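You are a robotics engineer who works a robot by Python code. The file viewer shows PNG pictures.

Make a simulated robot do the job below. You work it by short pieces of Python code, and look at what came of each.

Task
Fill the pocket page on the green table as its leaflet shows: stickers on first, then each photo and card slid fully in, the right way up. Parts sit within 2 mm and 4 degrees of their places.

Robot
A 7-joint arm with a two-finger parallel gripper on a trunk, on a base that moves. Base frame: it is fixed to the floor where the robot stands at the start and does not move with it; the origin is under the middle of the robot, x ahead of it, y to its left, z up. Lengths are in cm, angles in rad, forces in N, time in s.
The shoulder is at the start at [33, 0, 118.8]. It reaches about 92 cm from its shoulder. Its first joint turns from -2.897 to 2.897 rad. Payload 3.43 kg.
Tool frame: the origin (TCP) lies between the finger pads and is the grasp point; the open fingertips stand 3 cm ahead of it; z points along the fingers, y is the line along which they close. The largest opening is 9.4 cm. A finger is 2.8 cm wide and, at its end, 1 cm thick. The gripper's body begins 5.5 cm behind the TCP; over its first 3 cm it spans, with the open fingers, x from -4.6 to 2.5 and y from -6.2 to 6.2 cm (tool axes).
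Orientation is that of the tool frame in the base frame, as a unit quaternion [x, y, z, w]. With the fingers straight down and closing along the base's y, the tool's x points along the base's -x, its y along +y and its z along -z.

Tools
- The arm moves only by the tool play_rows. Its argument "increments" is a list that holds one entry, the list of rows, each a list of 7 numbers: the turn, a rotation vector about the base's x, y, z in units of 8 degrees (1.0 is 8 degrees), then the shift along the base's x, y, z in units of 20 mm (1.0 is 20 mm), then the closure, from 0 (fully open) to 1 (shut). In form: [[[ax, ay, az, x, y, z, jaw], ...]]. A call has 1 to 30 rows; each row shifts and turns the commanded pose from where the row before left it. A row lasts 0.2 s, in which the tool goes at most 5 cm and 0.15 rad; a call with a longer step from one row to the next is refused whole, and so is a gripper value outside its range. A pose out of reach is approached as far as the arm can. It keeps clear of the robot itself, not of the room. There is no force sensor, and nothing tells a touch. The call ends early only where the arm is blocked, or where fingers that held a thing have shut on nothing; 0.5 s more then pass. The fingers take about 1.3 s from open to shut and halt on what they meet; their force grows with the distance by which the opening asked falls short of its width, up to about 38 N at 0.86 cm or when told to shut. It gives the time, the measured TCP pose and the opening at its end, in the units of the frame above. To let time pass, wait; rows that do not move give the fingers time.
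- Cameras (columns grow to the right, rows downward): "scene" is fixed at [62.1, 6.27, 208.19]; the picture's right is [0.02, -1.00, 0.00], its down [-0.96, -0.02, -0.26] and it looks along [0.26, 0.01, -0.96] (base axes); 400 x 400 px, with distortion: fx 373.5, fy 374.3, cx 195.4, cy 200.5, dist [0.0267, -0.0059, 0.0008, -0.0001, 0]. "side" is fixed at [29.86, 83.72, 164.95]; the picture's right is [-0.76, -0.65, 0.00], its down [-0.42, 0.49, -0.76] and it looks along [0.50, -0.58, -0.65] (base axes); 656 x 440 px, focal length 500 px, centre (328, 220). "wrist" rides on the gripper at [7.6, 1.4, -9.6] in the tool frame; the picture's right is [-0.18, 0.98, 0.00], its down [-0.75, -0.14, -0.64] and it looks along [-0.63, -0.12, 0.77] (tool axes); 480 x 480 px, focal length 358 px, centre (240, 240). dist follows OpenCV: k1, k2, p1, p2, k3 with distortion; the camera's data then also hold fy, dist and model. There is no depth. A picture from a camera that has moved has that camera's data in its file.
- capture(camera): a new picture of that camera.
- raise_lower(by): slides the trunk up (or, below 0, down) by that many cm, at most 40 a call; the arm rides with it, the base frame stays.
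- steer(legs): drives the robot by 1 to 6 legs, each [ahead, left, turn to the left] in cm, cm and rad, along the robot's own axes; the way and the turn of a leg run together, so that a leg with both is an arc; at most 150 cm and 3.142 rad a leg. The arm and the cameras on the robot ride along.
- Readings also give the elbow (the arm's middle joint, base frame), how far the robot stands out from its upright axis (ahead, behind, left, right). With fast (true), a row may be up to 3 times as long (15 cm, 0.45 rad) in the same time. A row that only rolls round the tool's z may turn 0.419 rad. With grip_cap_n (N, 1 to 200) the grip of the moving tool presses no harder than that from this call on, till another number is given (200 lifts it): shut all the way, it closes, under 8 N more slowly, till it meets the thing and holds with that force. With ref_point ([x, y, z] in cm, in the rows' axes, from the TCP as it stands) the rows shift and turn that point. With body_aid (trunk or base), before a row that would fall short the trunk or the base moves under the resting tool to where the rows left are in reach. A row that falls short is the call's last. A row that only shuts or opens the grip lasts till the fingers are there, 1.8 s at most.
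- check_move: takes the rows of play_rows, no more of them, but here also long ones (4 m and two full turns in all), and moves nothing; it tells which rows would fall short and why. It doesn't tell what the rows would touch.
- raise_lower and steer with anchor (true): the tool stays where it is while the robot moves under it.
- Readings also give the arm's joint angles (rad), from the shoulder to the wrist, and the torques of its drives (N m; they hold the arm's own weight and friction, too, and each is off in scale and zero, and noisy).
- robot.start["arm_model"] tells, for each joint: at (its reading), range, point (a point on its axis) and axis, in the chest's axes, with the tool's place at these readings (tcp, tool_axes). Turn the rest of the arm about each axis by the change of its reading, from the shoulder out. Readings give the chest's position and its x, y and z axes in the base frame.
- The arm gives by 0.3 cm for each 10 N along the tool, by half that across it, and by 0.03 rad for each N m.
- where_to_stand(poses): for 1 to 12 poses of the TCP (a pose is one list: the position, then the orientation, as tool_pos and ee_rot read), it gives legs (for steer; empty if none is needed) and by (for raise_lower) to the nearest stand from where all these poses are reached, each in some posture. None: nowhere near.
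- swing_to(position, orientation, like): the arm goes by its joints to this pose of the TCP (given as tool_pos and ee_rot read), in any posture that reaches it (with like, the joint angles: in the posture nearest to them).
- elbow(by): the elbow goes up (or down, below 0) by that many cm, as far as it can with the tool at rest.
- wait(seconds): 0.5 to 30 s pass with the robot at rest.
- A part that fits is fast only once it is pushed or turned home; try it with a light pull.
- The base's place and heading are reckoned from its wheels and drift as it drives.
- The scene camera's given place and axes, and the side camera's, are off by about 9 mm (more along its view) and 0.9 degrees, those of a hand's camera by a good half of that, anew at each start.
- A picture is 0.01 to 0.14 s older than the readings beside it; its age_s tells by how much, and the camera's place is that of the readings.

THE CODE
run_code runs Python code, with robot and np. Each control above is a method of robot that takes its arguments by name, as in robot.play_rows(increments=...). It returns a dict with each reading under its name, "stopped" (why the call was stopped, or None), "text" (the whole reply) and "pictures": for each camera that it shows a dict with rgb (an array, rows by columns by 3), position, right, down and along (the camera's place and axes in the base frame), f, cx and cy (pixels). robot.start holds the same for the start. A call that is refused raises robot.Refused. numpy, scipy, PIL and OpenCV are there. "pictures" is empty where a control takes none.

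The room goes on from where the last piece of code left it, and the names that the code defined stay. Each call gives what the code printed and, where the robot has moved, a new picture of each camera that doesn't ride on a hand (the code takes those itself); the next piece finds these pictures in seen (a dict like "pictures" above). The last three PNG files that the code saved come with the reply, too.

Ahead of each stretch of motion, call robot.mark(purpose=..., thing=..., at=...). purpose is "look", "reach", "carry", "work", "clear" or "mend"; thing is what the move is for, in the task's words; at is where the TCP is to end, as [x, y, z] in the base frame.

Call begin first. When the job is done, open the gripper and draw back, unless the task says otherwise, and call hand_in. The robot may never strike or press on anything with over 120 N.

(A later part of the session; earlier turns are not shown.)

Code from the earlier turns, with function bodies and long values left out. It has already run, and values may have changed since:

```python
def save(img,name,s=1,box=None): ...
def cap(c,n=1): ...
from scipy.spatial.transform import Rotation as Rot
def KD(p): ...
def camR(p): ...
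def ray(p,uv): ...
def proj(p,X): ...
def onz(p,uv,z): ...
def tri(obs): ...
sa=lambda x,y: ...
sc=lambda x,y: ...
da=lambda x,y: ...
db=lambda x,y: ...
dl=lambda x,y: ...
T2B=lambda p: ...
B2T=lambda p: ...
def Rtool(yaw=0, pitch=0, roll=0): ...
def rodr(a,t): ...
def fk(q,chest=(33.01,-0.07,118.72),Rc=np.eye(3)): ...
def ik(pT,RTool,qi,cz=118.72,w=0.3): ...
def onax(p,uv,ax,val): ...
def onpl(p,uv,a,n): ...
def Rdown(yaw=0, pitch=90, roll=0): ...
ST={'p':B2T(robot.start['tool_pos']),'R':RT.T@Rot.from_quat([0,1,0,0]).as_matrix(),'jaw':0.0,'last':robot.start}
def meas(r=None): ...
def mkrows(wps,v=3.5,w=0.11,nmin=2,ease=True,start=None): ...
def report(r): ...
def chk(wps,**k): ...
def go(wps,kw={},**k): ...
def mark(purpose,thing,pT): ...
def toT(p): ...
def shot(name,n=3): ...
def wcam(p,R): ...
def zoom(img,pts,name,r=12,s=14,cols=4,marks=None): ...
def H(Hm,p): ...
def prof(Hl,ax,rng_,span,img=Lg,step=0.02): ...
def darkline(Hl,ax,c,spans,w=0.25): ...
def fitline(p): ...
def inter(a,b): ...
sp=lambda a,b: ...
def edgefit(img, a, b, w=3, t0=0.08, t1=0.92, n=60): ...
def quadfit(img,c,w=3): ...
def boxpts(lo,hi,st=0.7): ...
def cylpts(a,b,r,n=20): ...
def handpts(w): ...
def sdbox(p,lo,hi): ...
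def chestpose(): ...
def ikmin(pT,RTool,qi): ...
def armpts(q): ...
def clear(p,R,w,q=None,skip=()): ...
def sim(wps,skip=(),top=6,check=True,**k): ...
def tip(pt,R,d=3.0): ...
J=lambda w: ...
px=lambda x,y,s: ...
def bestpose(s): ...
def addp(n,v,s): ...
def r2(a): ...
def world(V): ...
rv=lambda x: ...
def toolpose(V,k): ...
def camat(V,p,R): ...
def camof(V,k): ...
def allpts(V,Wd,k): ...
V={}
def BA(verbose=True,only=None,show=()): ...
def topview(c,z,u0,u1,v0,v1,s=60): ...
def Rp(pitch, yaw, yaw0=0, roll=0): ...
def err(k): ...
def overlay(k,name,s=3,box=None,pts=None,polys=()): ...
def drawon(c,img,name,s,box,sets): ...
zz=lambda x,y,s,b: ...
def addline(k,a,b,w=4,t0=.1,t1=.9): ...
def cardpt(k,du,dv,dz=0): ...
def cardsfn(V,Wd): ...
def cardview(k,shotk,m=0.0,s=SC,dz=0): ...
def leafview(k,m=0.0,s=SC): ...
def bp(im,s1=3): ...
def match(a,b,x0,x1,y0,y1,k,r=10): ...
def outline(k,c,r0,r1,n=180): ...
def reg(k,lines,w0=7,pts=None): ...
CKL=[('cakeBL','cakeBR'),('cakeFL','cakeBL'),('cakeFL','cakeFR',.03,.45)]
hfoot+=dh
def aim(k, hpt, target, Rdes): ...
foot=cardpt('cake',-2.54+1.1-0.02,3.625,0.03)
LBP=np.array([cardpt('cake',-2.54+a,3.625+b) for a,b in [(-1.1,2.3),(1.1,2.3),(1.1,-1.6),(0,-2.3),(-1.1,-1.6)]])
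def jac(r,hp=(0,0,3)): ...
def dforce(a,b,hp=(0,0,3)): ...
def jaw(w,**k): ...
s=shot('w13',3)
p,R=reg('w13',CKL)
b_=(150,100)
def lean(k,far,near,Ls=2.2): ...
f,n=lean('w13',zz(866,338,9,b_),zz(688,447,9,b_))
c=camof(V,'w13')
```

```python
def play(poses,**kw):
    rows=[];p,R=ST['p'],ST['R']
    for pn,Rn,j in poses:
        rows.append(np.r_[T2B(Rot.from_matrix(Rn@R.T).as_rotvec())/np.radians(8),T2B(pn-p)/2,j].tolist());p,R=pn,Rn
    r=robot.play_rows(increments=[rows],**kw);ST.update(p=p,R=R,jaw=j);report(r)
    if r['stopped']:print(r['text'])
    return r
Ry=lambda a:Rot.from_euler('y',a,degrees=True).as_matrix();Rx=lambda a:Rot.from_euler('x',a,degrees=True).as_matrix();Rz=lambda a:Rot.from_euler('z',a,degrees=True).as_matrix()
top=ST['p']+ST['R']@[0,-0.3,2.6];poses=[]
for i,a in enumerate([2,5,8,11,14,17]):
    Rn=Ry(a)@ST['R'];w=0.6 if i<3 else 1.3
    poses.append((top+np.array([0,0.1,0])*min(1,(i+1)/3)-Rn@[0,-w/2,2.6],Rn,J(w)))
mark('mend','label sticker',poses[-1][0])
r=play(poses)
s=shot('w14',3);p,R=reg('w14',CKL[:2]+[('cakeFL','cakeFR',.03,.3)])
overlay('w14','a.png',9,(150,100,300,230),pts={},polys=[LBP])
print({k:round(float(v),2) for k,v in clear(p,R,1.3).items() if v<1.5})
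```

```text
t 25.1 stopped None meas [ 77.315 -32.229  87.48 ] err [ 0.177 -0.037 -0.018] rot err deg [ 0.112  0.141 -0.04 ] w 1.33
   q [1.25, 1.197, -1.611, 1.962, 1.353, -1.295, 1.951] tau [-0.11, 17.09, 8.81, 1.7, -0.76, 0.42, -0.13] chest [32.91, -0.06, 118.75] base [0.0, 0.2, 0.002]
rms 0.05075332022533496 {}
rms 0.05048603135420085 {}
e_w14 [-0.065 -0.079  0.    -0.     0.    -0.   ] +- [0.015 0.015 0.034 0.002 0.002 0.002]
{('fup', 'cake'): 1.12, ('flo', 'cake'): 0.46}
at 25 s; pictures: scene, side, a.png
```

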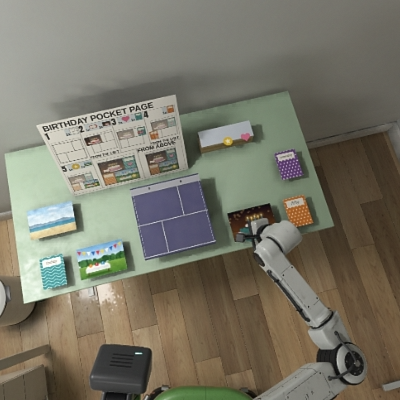

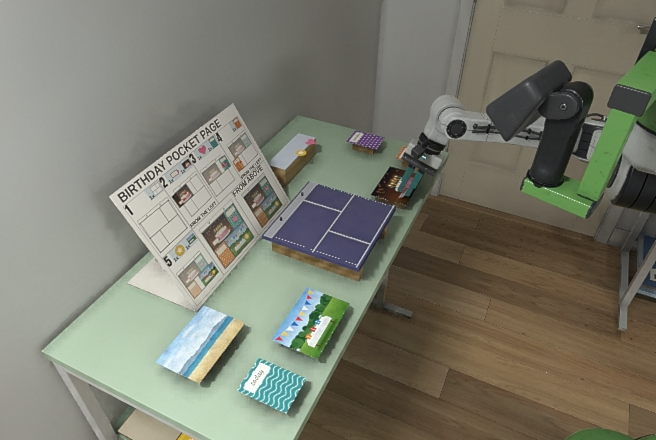

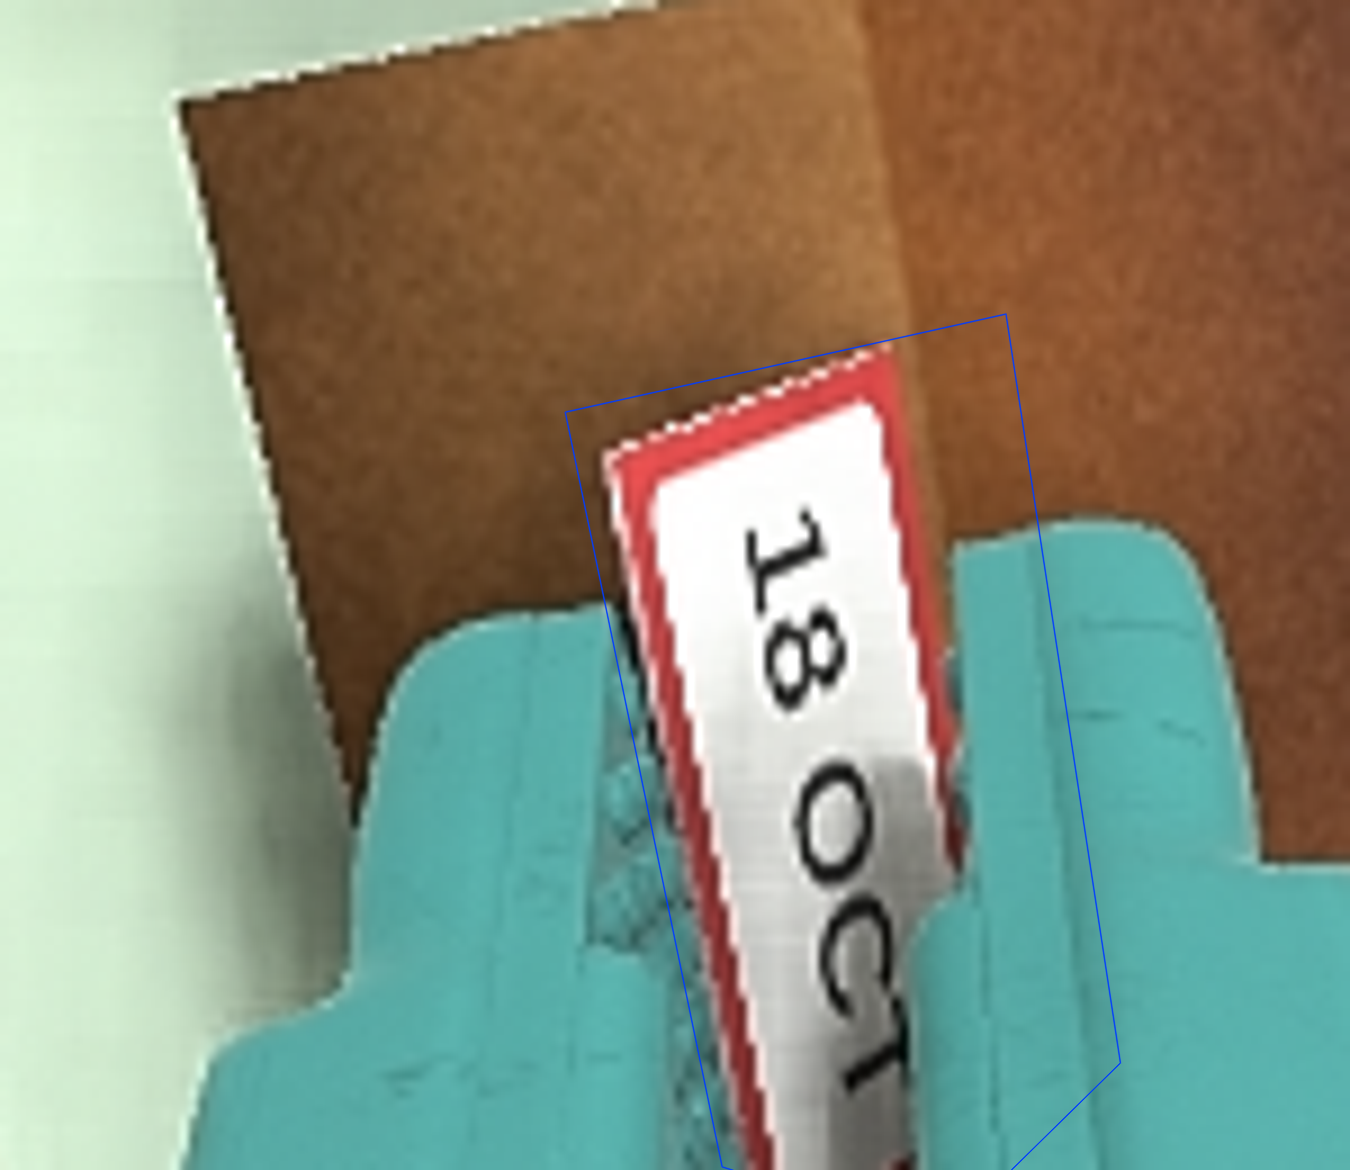

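```python
f,n=lean('w14',zz(891,344,9,b_),zz(608,460,9,b_))
c=camof(V,'w14');print(onz(c,zz(968,820,9,b_),V['zc'][0]+.03)-f)
e=f-LBP[1];h=n[2]-f[2];gain=np.sqrt(2.2**2-(h-0.25)**2)-np.sqrt(2.2**2-h*h)
r=go([(ST['p']+[-e[0]-gain-0.02,-e[1],-0.25],ST['R'])],v=0.2,ease=False)
CK2=CKL[:2]+[('cakeFL','cakeFR',.03,.3)]
s=shot('w15',3);p,R=reg('w15',CK2)
overlay('w15','a.png',9,(150,100,300,230),pts={},polys=[LBP])
print({k:round(float(v),2) for k,v in clear(p,R,1.3).items() if v<1.5})
```

```text
w14 foot err [-0.592 -0.021  0.03 ] top [ 77.355 -29.537  84.91 ] top-foot [-1.674 -0.025  1.428] top in tool [ 1.976 -0.659  3.157]
[-0.004 -2.382  0.   ]
t 26.1 stopped None meas [ 77.609 -32.174  87.15 ] err [ 0.084 -0.003 -0.098] rot err deg [ 0.112  0.141 -0.04 ] w 1.33
   q [1.241, 1.194, -1.613, 1.948, 1.349, -1.292, 1.944] tau [-0.1, 16.0, 9.34, 1.61, -0.73, 0.53, -0.18] chest [32.91, -0.06, 118.75] base [0.0, 0.2, 0.002]
rms 0.0666377281871968 {}
rms 0.06731380440102157 {}
e_w15 [-0.028 -0.14  -0.032 -0.     0.    -0.   ] +- [0.014 0.014 0.032 0.002 0.002 0.002]
{('fup', 'cake'): 0.81, ('flo', 'cake'): 0.15}
at 26 s; pictures: scene, side, a.png
```

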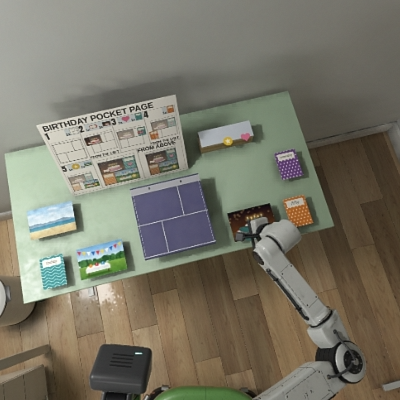

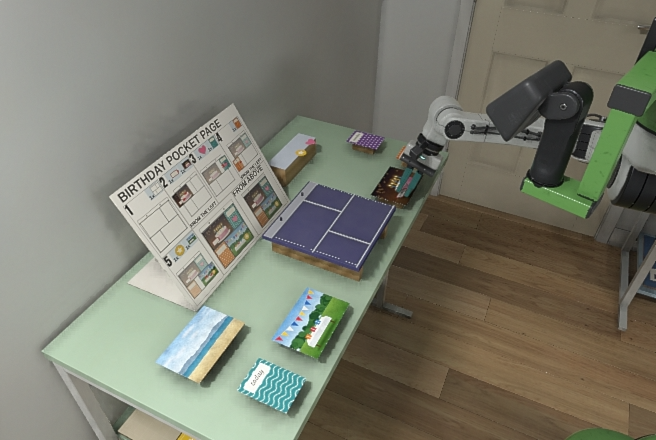

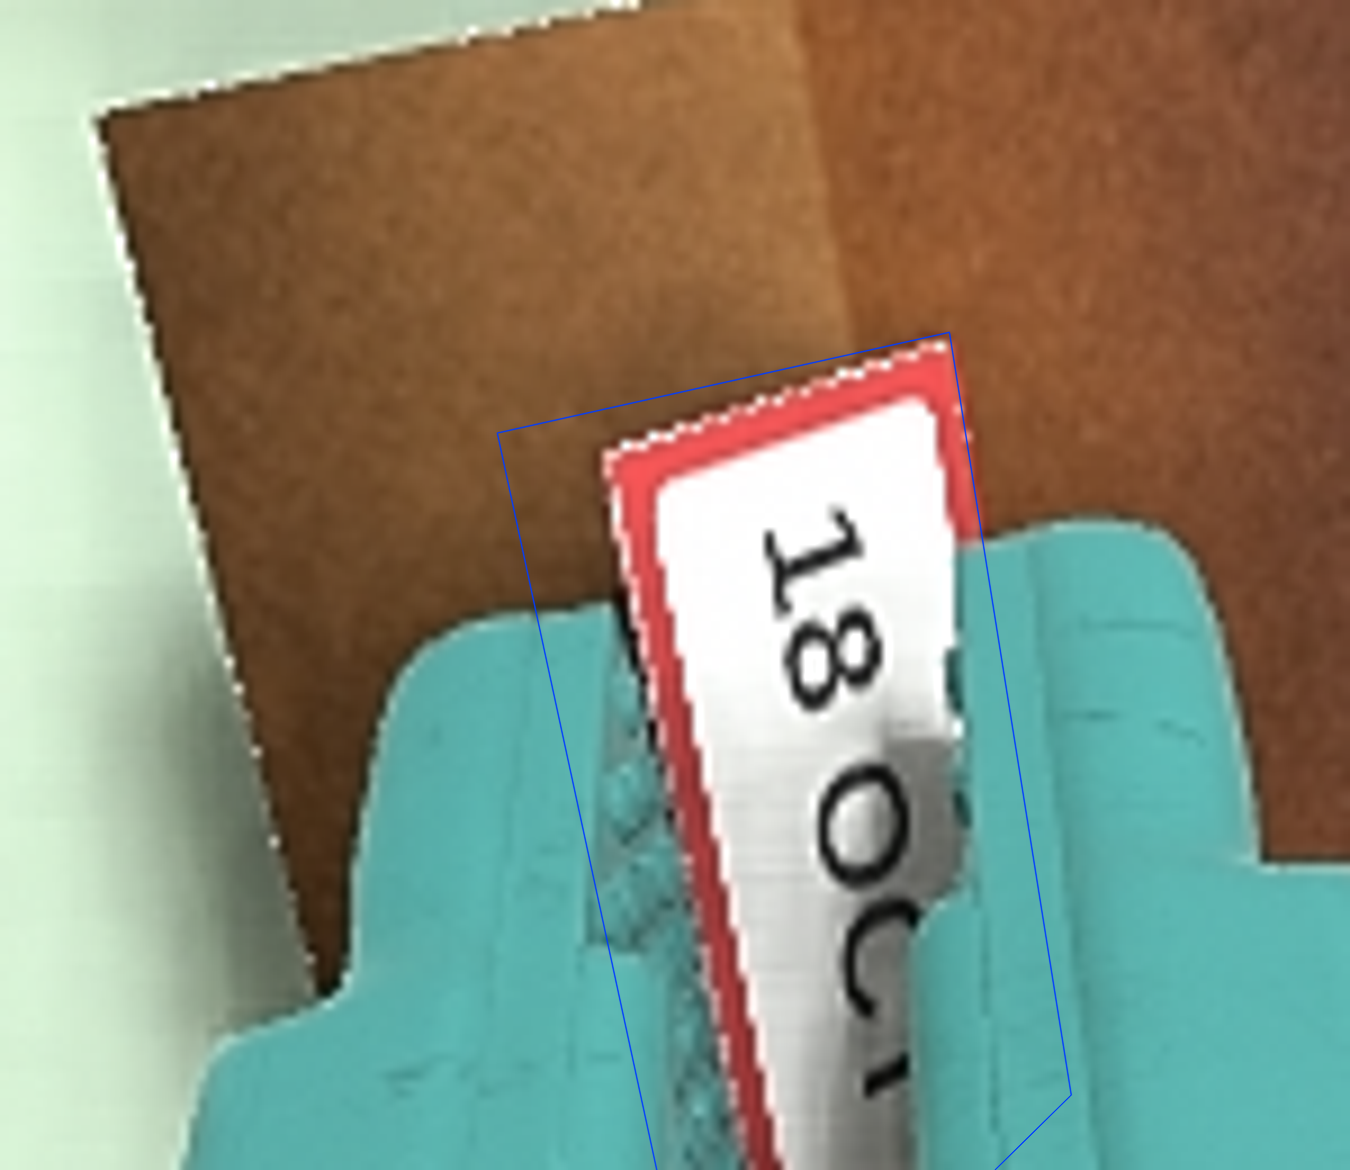

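```python
f,n=lean('w15',zz(948,343,9,b_),zz(608,460,9,b_))
mark('carry','label sticker',ST['p']+[-0.8,0,0])
r=go([(ST['p']+[-0.28,0,0.02],ST['R'])],v=0.15,ease=False)
s=shot('w16',3);p,R=reg('w16',CK2)
overlay('w16','a.png',9,(150,100,300,230),pts={},polys=[LBP])
print({k:round(float(v),2) for k,v in clear(p,R,1.3).items() if v<1.5})
```

```text
w15 foot err [-0.021 -0.045  0.03 ] top [ 77.724 -29.548  84.631] top-foot [-1.876 -0.011  1.149] top in tool [ 1.99  -0.654  3.127]
t 26.8 stopped None meas [ 77.306 -32.185  87.18 ] err [ 0.061 -0.013 -0.088] rot err deg [ 0.112  0.141 -0.04 ] w 1.33
   q [1.246, 1.192, -1.613, 1.957, 1.347, -1.293, 1.948] tau [0.35, 16.61, 9.02, 1.69, -0.64, 0.33, -0.13] chest [32.9, -0.06, 118.75] base [0.0, 0.2, 0.002]
rms 0.07657327232397201 {}
rms 0.07663479637989994 {}
e_w16 [ 0.02  -0.098 -0.009 -0.001  0.    -0.   ] +- [0.015 0.014 0.033 0.002 0.002 0.002]
{('fup', 'cake'): 0.87, ('flo', 'cake'): 0.21}
at 27 s; pictures: scene, side, a.png
```

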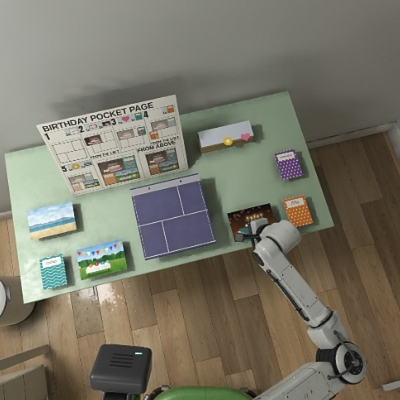

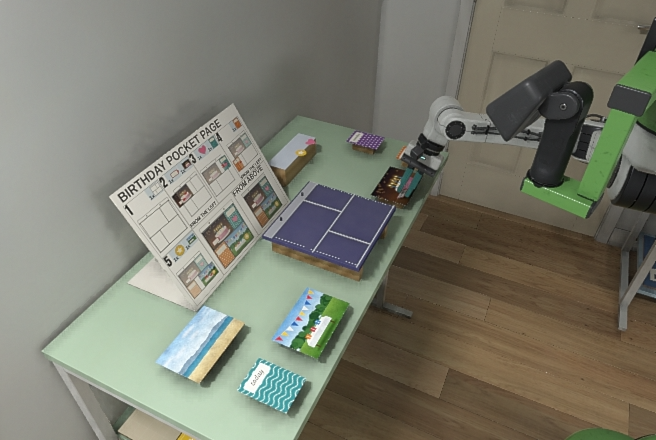

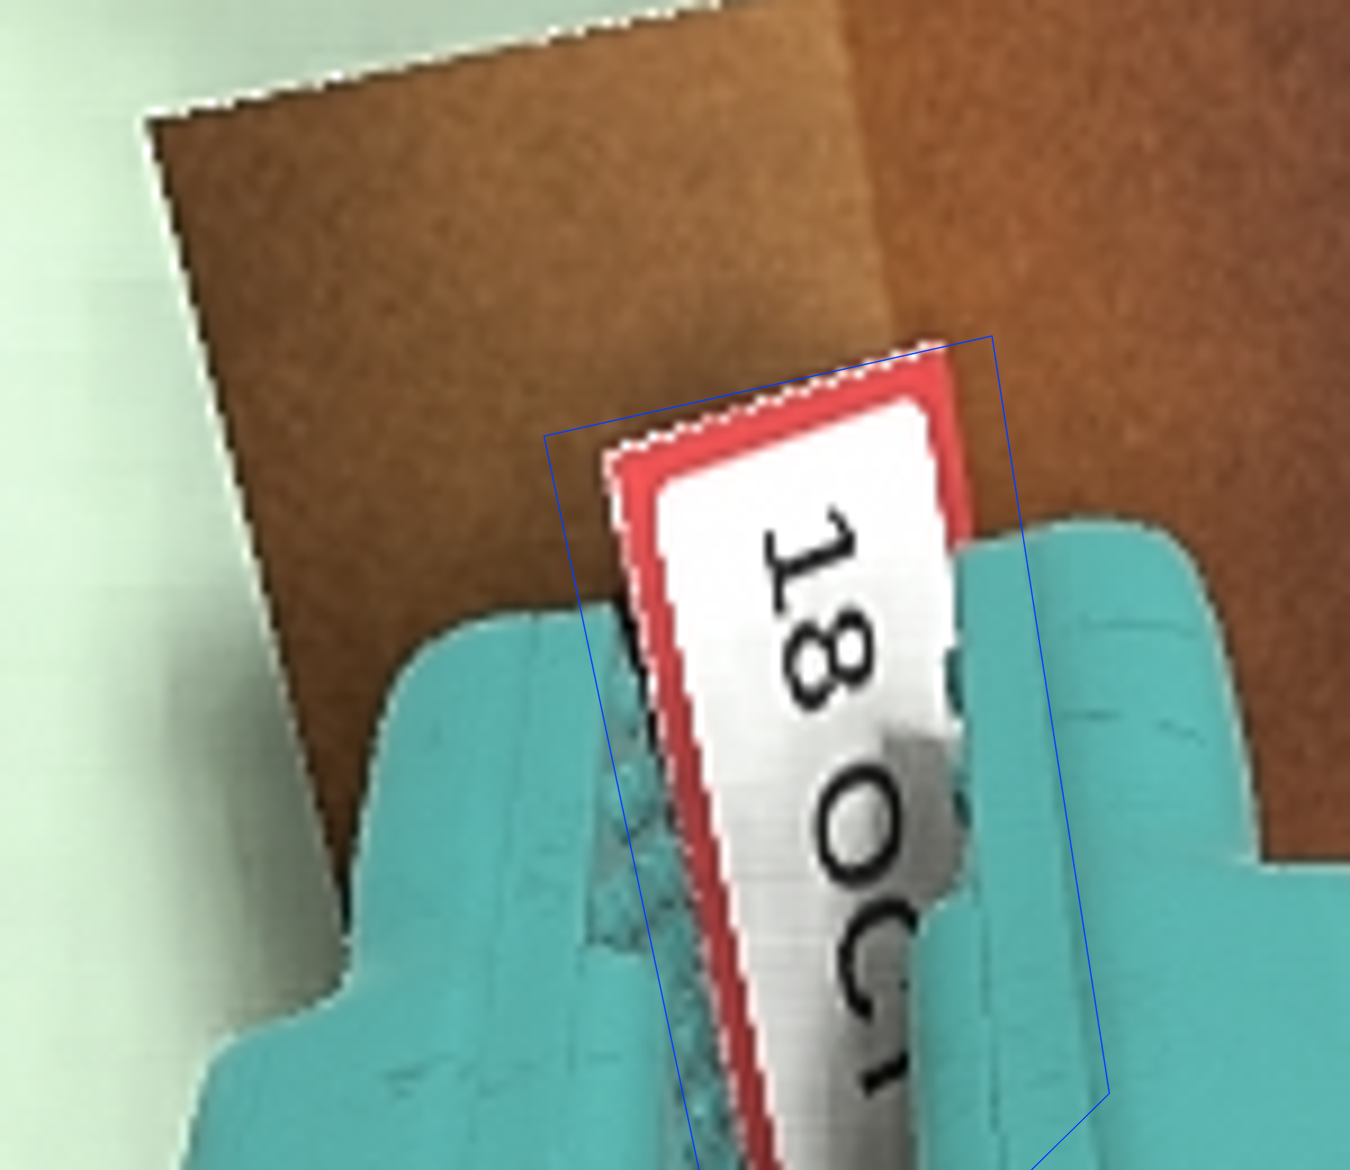

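```python
f,n=lean('w16',zz(943,343,9,b_),zz(608,460,9,b_))
tc=np.array([-1.35,-0.66,2.98]);cur=p+R@tc;tgt=np.array([LBP[4][0]-0.06,cur[1],V['zc'][0]+0.48]);print(cur,tgt)
c0=ST['p']+ST['R']@tc;poses=[]
for i,a in enumerate([2,5,9,13,16,18]):
    Rn=Ry(a)@ST['R'];poses.append((c0+(tgt-cur)*min(1,(i+1)/2)-Rn@tc,Rn,ST['jaw']))
mark('mend','label sticker',poses[-1][0])
r=play(poses)
s=shot('w17',3);p,R=reg('w17',CK2);print(p+R@tc,p+R@(tc*[1,-1,1]))
overlay('w17','a.png',9,(150,100,300,230),pts={},polys=[LBP])
```

```text
w16 foot err [-0.248  0.018  0.03 ] top [ 77.511 -29.487  84.654] top-foot [-1.862 -0.014  1.172] top in tool [ 1.976 -0.659  3.157]
[ 77.733 -32.728  83.923] [ 77.375 -32.728  83.932]
t 28.3 stopped None meas [ 78.155 -32.187  87.17 ] err [ 0.236 -0.016 -0.041] rot err deg [ 0.057 -0.077  0.019] w 1.34
   q [1.058, 1.299, -1.592, 1.742, 1.569, -1.496, 1.984] tau [-0.38, 18.48, 8.98, 0.5, -0.58, 0.15, -0.1] chest [32.9, -0.06, 118.71] base [0.0, 0.2, 0.002]
rms 0.0910774563163248 {}
rms 0.0936806904133212 {}
e_w17 [-0.158 -0.033 -0.054  0.     0.001 -0.001] +- [0.014 0.014 0.027 0.002 0.002 0.001]
[ 77.317 -32.717  83.901] [ 78.637 -32.717  83.874]
at 28 s; pictures: scene, side, a.png
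```

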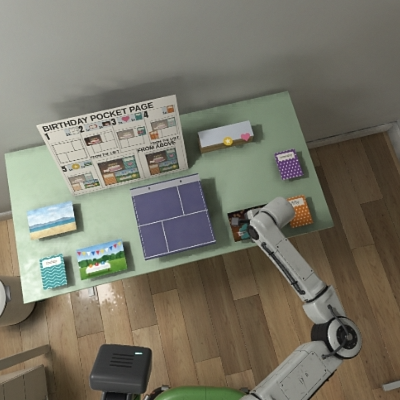

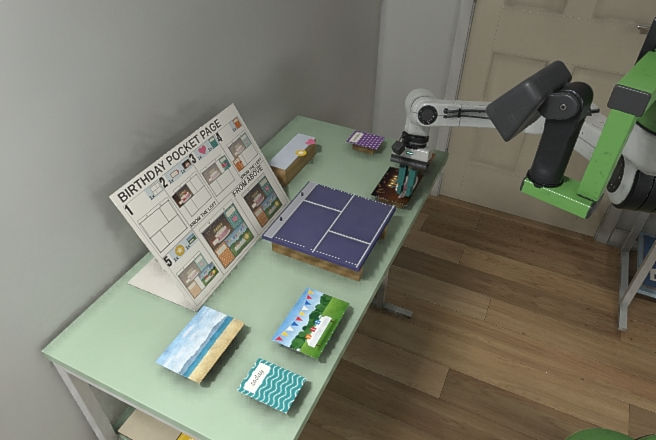

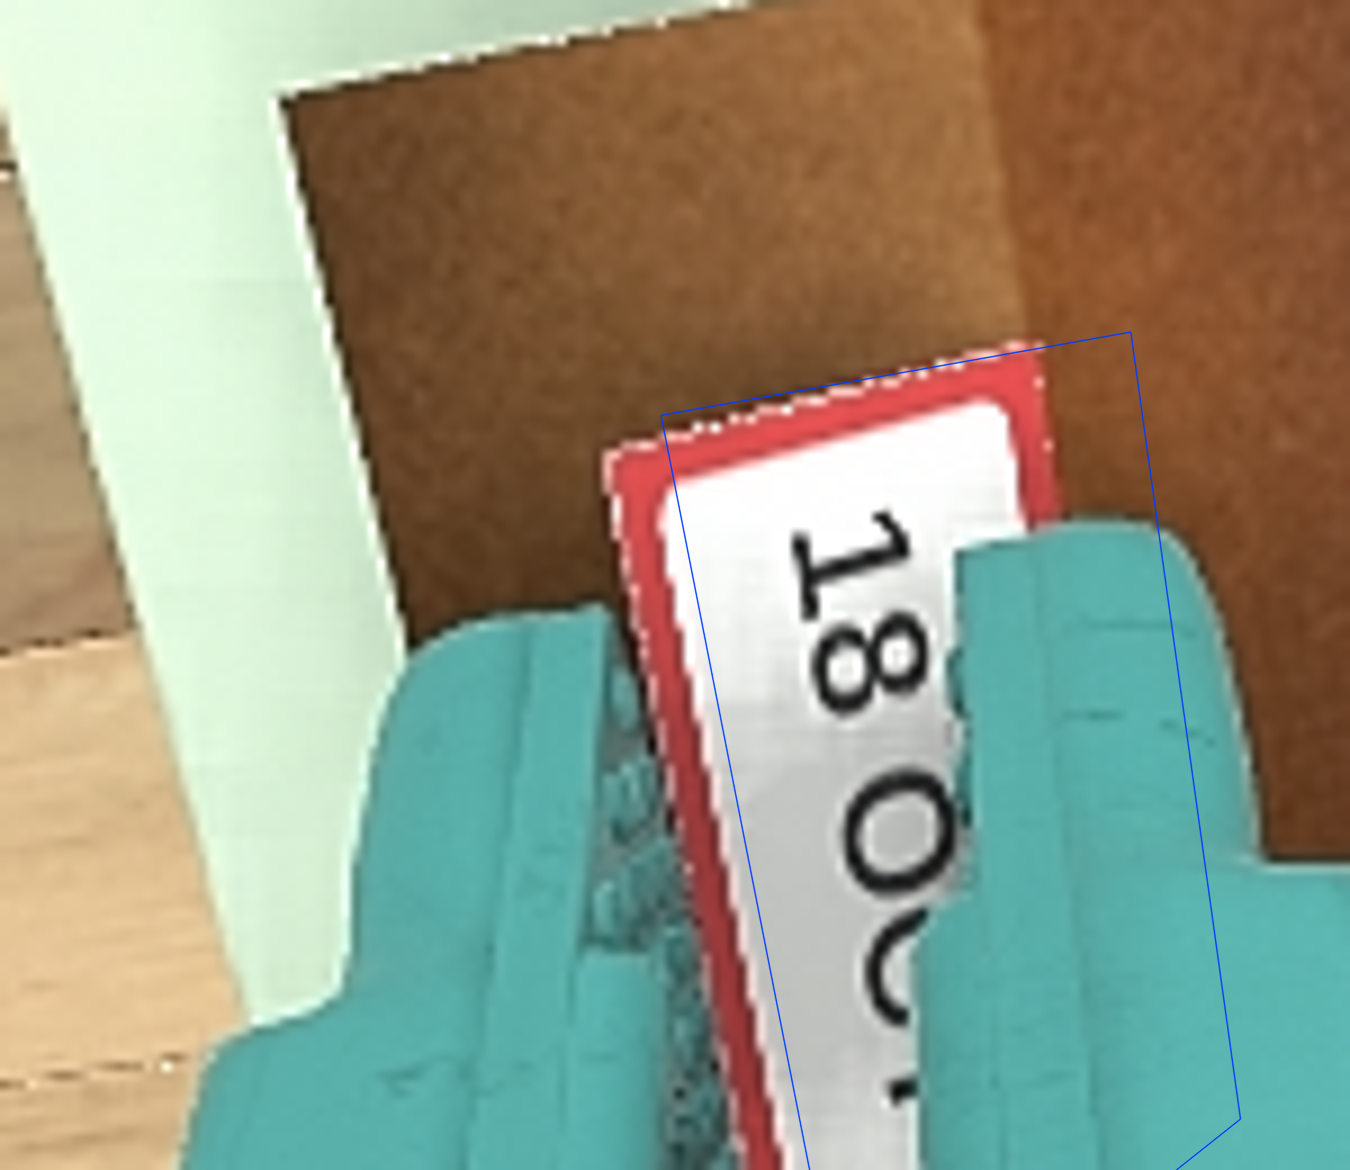

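```python
f,n=lean('w17',zz(1040,344,9,b_),zz(608,460,9,b_))
r=go([(ST['p']+[0.07,0,-0.22],ST['R'])],v=0.1,ease=False)
s=shot('w18',3);p,R=reg('w18',CK2);print(p+R@tc,p+R@(tc*[1,-1,1]),dforce('w17','w18'))
overlay('w18','a.png',9,(150,100,300,230),pts={},polys=[LBP])
```

```text
w17 foot err [-0.413  0.018  0.03 ] top [ 77.324 -29.486  84.619] top-foot [-1.883 -0.013  1.137] top in tool [ 1.952 -0.667  3.208]
t 29.2 stopped None meas [ 78.065 -32.215  87.08 ] err [ 0.075 -0.043  0.089] rot err deg [ 0.286 -0.165 -0.158] w 1.37
   q [1.056, 1.297, -1.592, 1.737, 1.569, -1.494, 1.983] tau [-0.3, 17.17, 7.62, -0.43, -0.95, 0.37, -0.18] chest [32.88, -0.05, 118.72] base [0.0, 0.2, 0.002]
rms 0.07334181846709002 {}
rms 0.0737713069205417 {}
e_w18 [-0.096 -0.046 -0.079 -0.     0.001 -0.   ] +- [0.014 0.014 0.027 0.002 0.002 0.001]
[ 77.324 -32.725  83.874] [ 78.643 -32.725  83.85 ] [-1.894  0.86   5.117]
at 29 s; pictures: scene, side, a.png
```

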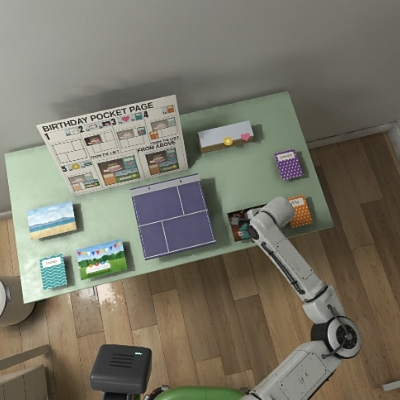

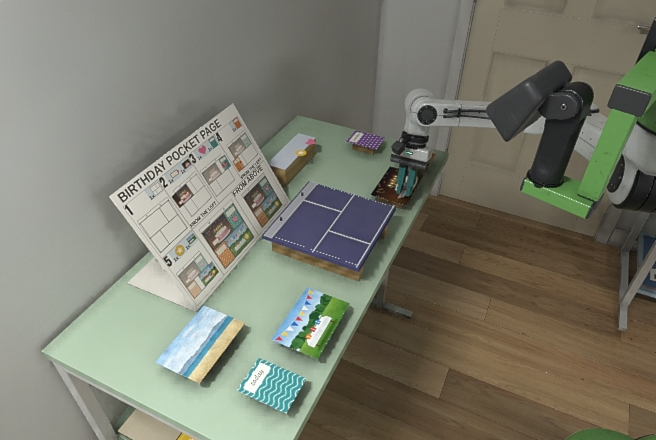

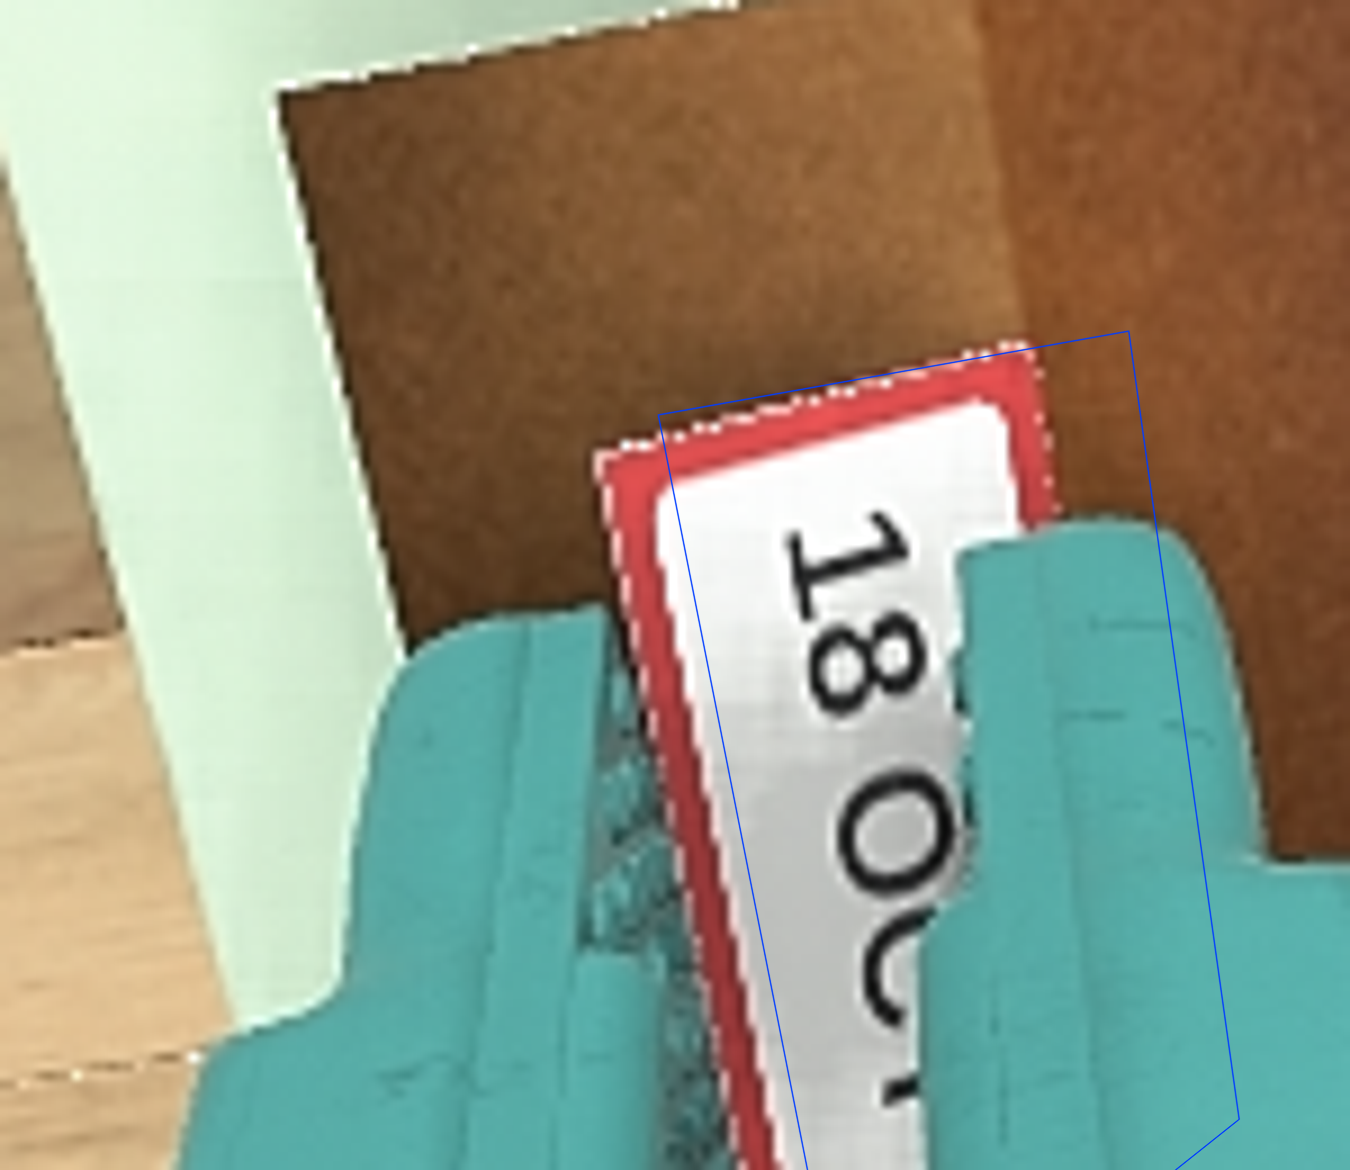

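```python
p0=ST['p'].copy();R0=ST['R'];j=ST['jaw']
r=play([(p0+[-0.03,0,0.18],R0,j),(p0+[0.07,0,0.2],R0,j),(p0+[0.18,0,0.2],R0,j),(p0+[0.18,0,0.1],R0,j),(p0+[0.18,0,0.0],R0,j)])
s=shot('w19',3);p,R=reg('w19',CK2);print(p+R@tc,p+R@(tc*[1,-1,1]),dforce('w17','w19'))
overlay('w19','a.png',9,(150,100,300,230),pts={},polys=[LBP])
```

```text
t 30.4 stopped None meas [ 78.337 -32.278  87.23 ] err [ 0.168 -0.107  0.239] rot err deg [ 0.286 -0.165 -0.158] w 1.36
   q [1.051, 1.297, -1.588, 1.731, 1.567, -1.496, 1.981] tau [0.12, 17.08, 7.17, -0.07, -1.02, 0.41, -0.12] chest [32.88, -0.05, 118.72] base [0.0, 0.2, 0.002]
rms 0.14159888231604095 {}
rms 0.15717235400896234 {}
e_w19 [-0.175 -0.016 -0.153 -0.     0.001  0.   ] +- [0.014 0.014 0.027 0.002 0.002 0.001]
[ 77.462 -32.678  83.887] [ 78.782 -32.678  83.862] [-2.095  1.007  5.877]
at 31 s; pictures: scene, side, a.png
```

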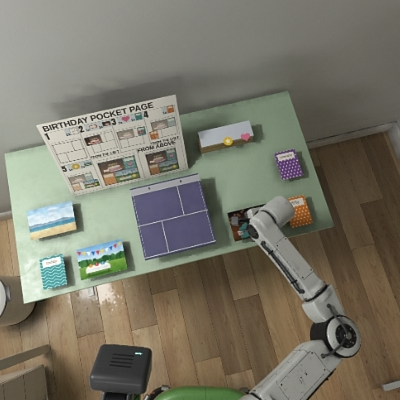

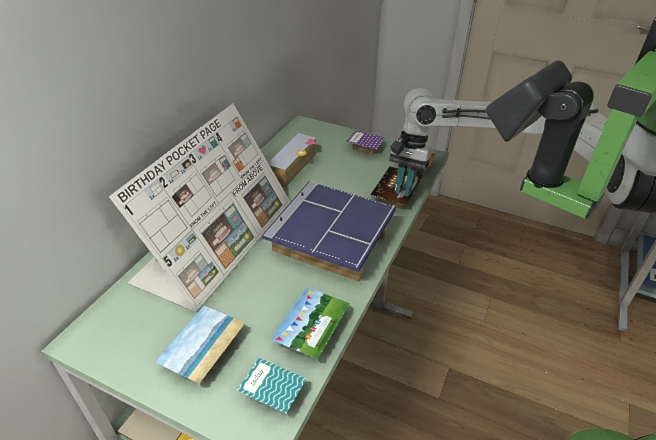

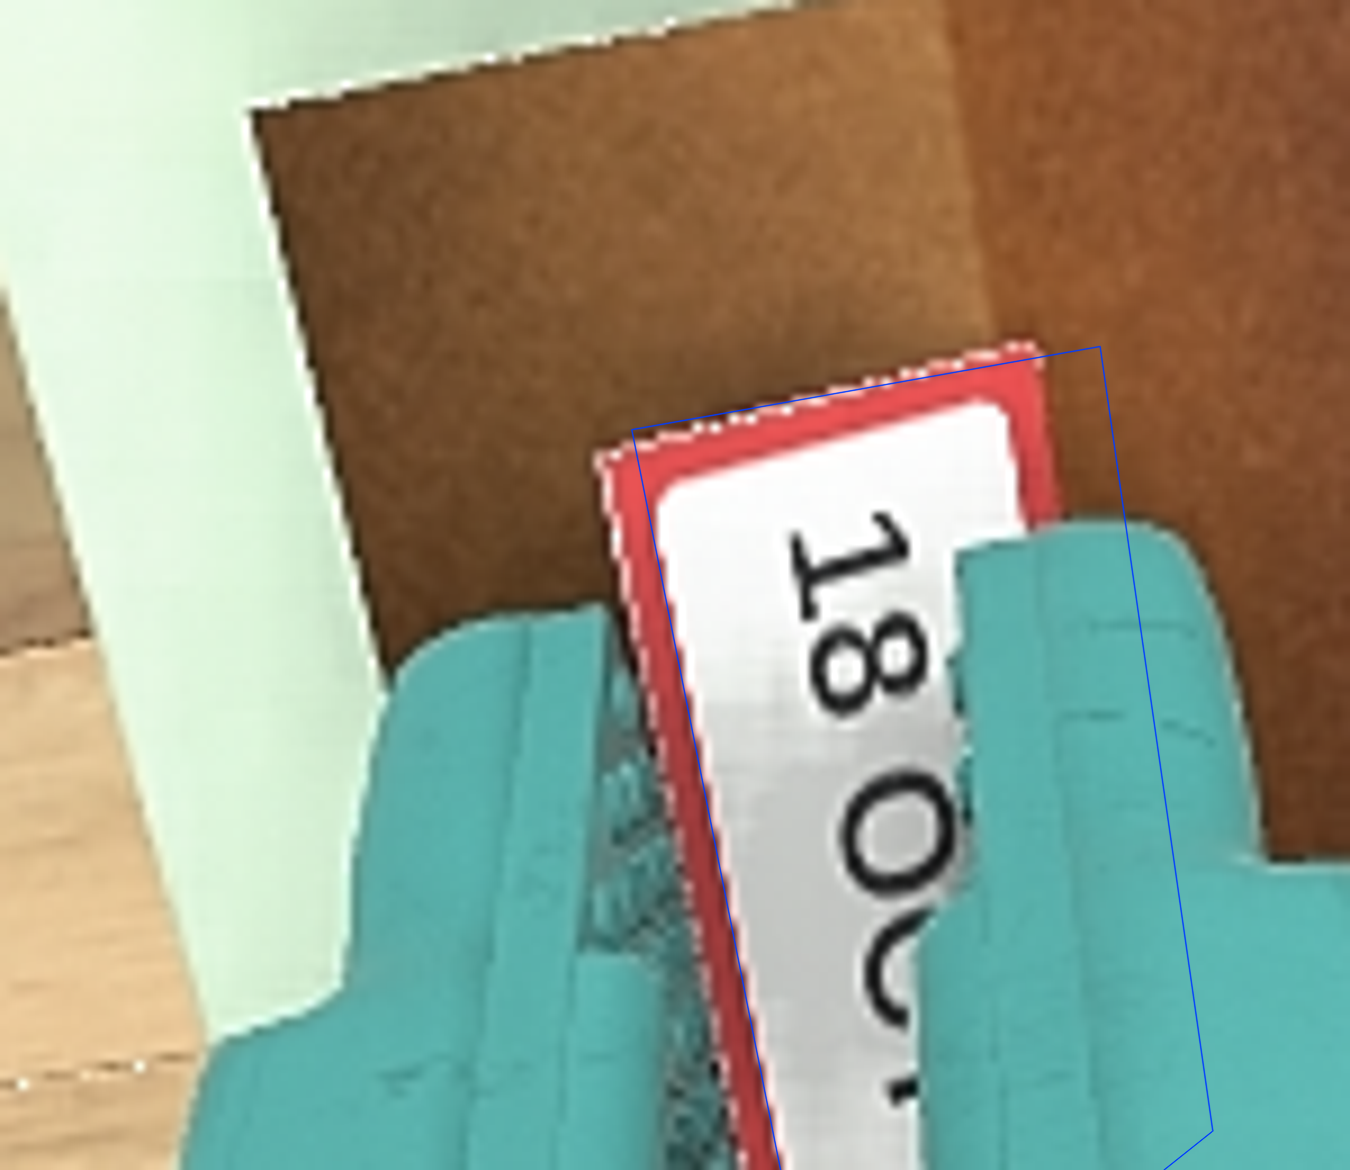

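```python
r=play([(ST['p']+[0.02,-0.05,0],ST['R'],J(1.75))]*3)
s=shot('w20',3);p,R=reg('w20',CK2);tc=np.array([-1.35,-0.88,2.98]);print(p+R@tc,p+R@(tc*[1,-1,1]),dforce('w17','w20'))
overlay('w20','a.png',9,(150,100,300,230),pts={},polys=[LBP])
```

```text
t 31.3 stopped None meas [ 78.379 -32.165  86.98 ] err [ 0.189  0.056 -0.011] rot err deg [-0.303 -0.146 -0.333] w 1.82
   q [1.047, 1.297, -1.592, 1.728, 1.56, -1.496, 1.984] tau [-0.18, 18.59, 8.82, 0.91, -0.7, 0.19, -0.07] chest [32.91, -0.06, 118.7] base [0.0, 0.2, 0.002]
rms 0.15847716982819468 {}
rms 0.1109312516994681 {}
e_w20 [-0.158 -0.089 -0.076 -0.     0.001  0.001] +- [0.014 0.013 0.026 0.002 0.002 0.001]
[ 77.33  -32.711  83.727] [ 79.09  -32.713  83.692] [-0.272  0.243  0.168]
at 31 s; pictures: scene, side, a.png
```

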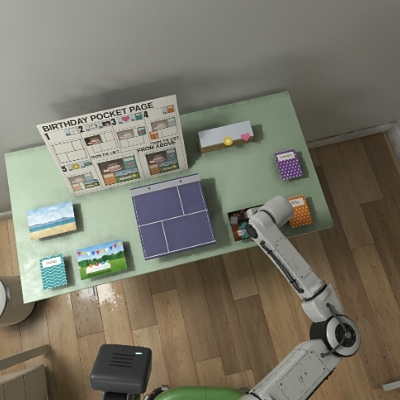

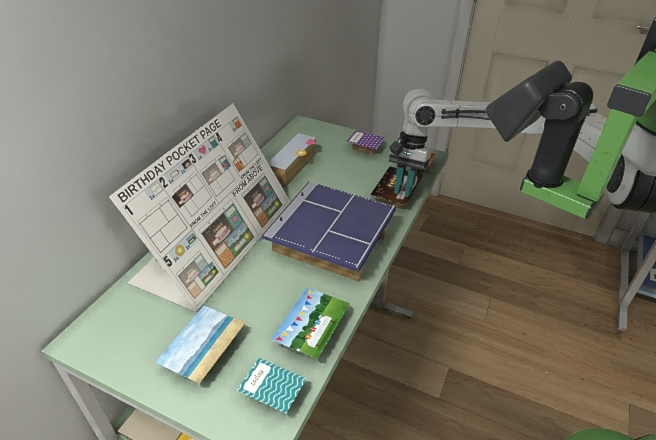

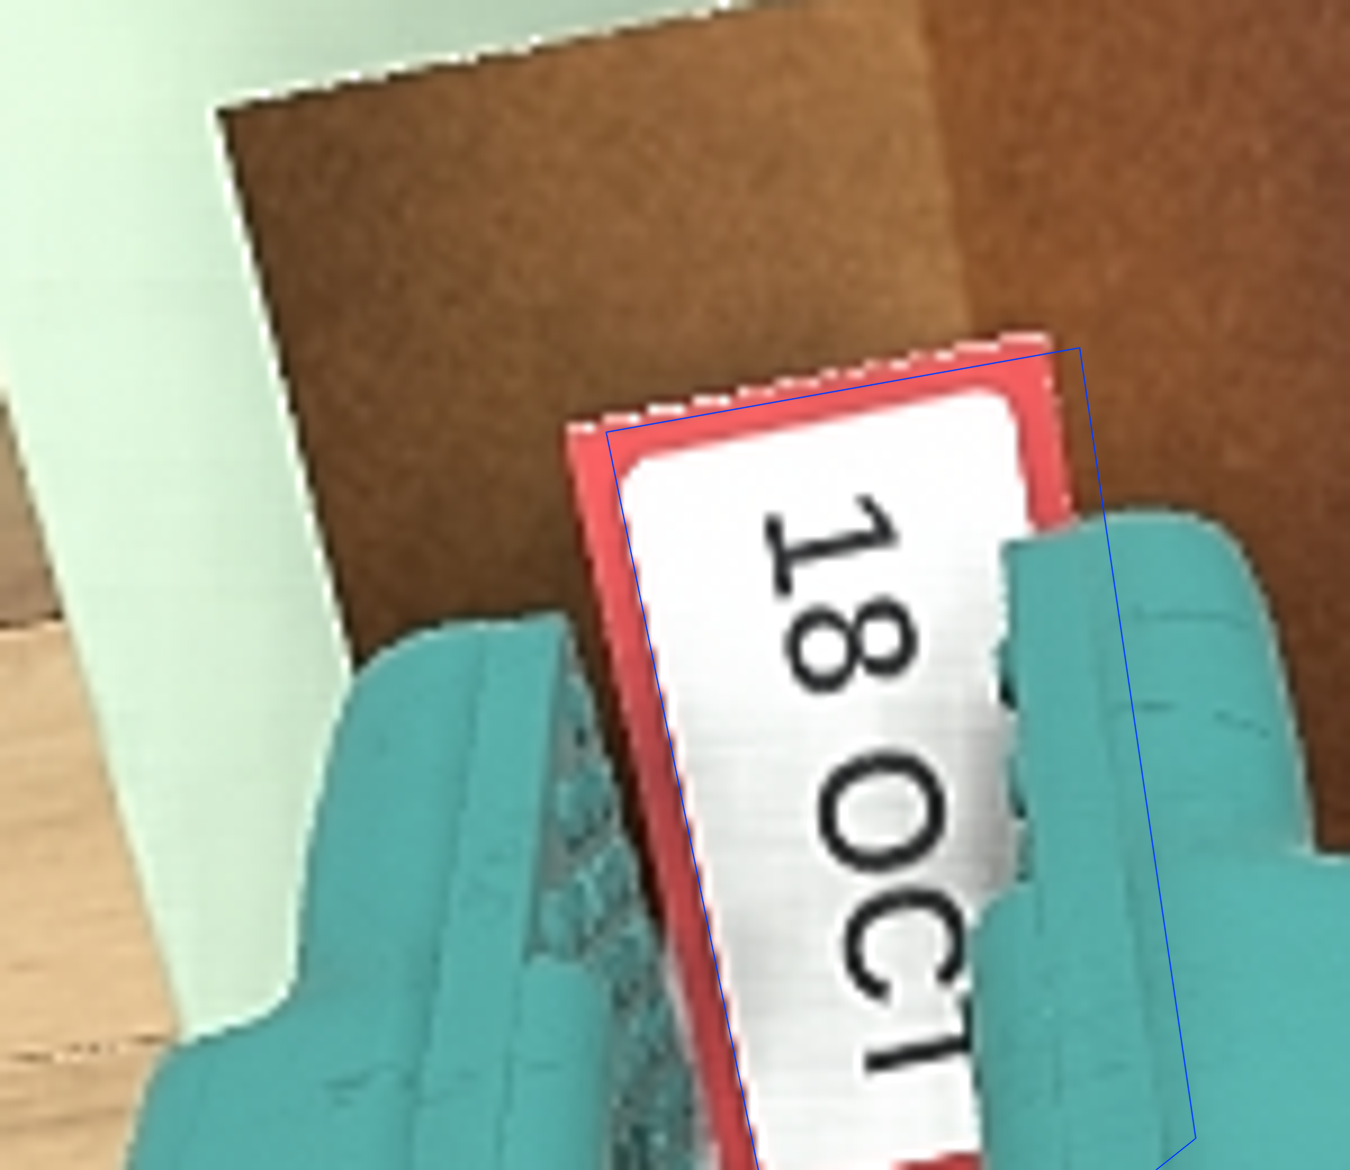

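```python
def tocard(k,X): 
    d=(np.array(X)[...,:2]-V[k][:2])@r2(V[k][2]);return d
def lbmeas(k,far,near,near2):
    c=camof(V,k);z=V['zc'][0]+.04
    for uv,ref in [(far,LBP[1]),(near,LBP[0])]: print(onz(c,uv,z)-ref)
    print(onz(c,near2,z)-onz(c,near,z))
lbmeas('w20',zz(1049,340,9,b_),zz(568,433,9,b_),zz(716,1160,9,b_))
a_=cardview('cake','w20',s=80,dz=.02)[400:,:700];b2=leafview('cake',s=80)[400:,:700]
save(np.vstack([a_,b2,(a_//2+b2//2)]),'a.png')
```

```text
[-0.129  0.061  0.04 ]
[-0.167  0.029  0.04 ]
[-0.013 -3.661  0.   ]
at 31 s; pictures: a.png
```

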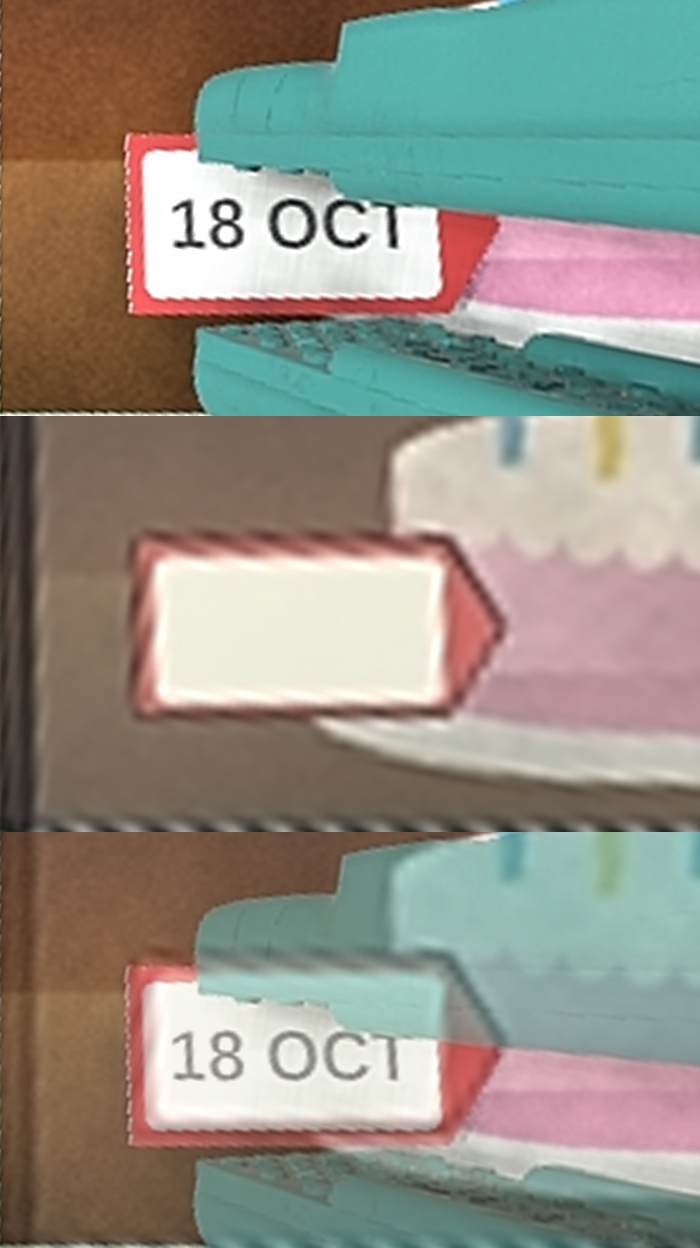

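```python
tf=tc*[1,-1,1];c0=ST['p']+ST['R']@tf;R0=ST['R'];j=ST['jaw'];R1=Ry(3)@R0
mark('work','label sticker',c0+[0.15,-0.03,-0.24]-R1@tf)
r=play([(c0+[-0.03,0,-0.07]-Ry(2)@R0@tf,Ry(2)@R0,j),(c0+[-0.05,0,-0.14]-R1@tf,R1,j),(c0+[0.02,-0.015,-0.19]-R1@tf,R1,j),(c0+[0.11,-0.03,-0.23]-R1@tf,R1,j)])
s=shot('w21',3);p,R=reg('w21',CK2);print(p+R@tc,p+R@tf,dforce('w20','w21'))
overlay('w21','a.png',9,(150,100,300,230),pts={},polys=[LBP+[0,0,.04]])
```

```text
t 32.3 stopped None meas [ 78.592 -32.182  86.9  ] err [0.121 0.069 0.1  ] rot err deg [ 0.133  0.067 -0.113] w 1.74
   q [1.009, 1.307, -1.588, 1.674, 1.597, -1.536, 1.977] tau [0.47, 18.48, 7.87, -0.63, -0.81, 0.25, -0.13] chest [32.89, -0.05, 118.71] base [0.0, 0.2, 0.002]
rms 0.12567935424210017 {}
rms 0.0983350627412964 {}
e_w21 [-0.187 -0.017 -0.021 -0.     0.001  0.001] +- [0.014 0.013 0.025 0.002 0.002 0.001]
[ 77.339 -32.726  83.707] [ 79.095 -32.726  83.575] [-0.456  0.818  2.639]
at 32 s; pictures: scene, side, a.png
```

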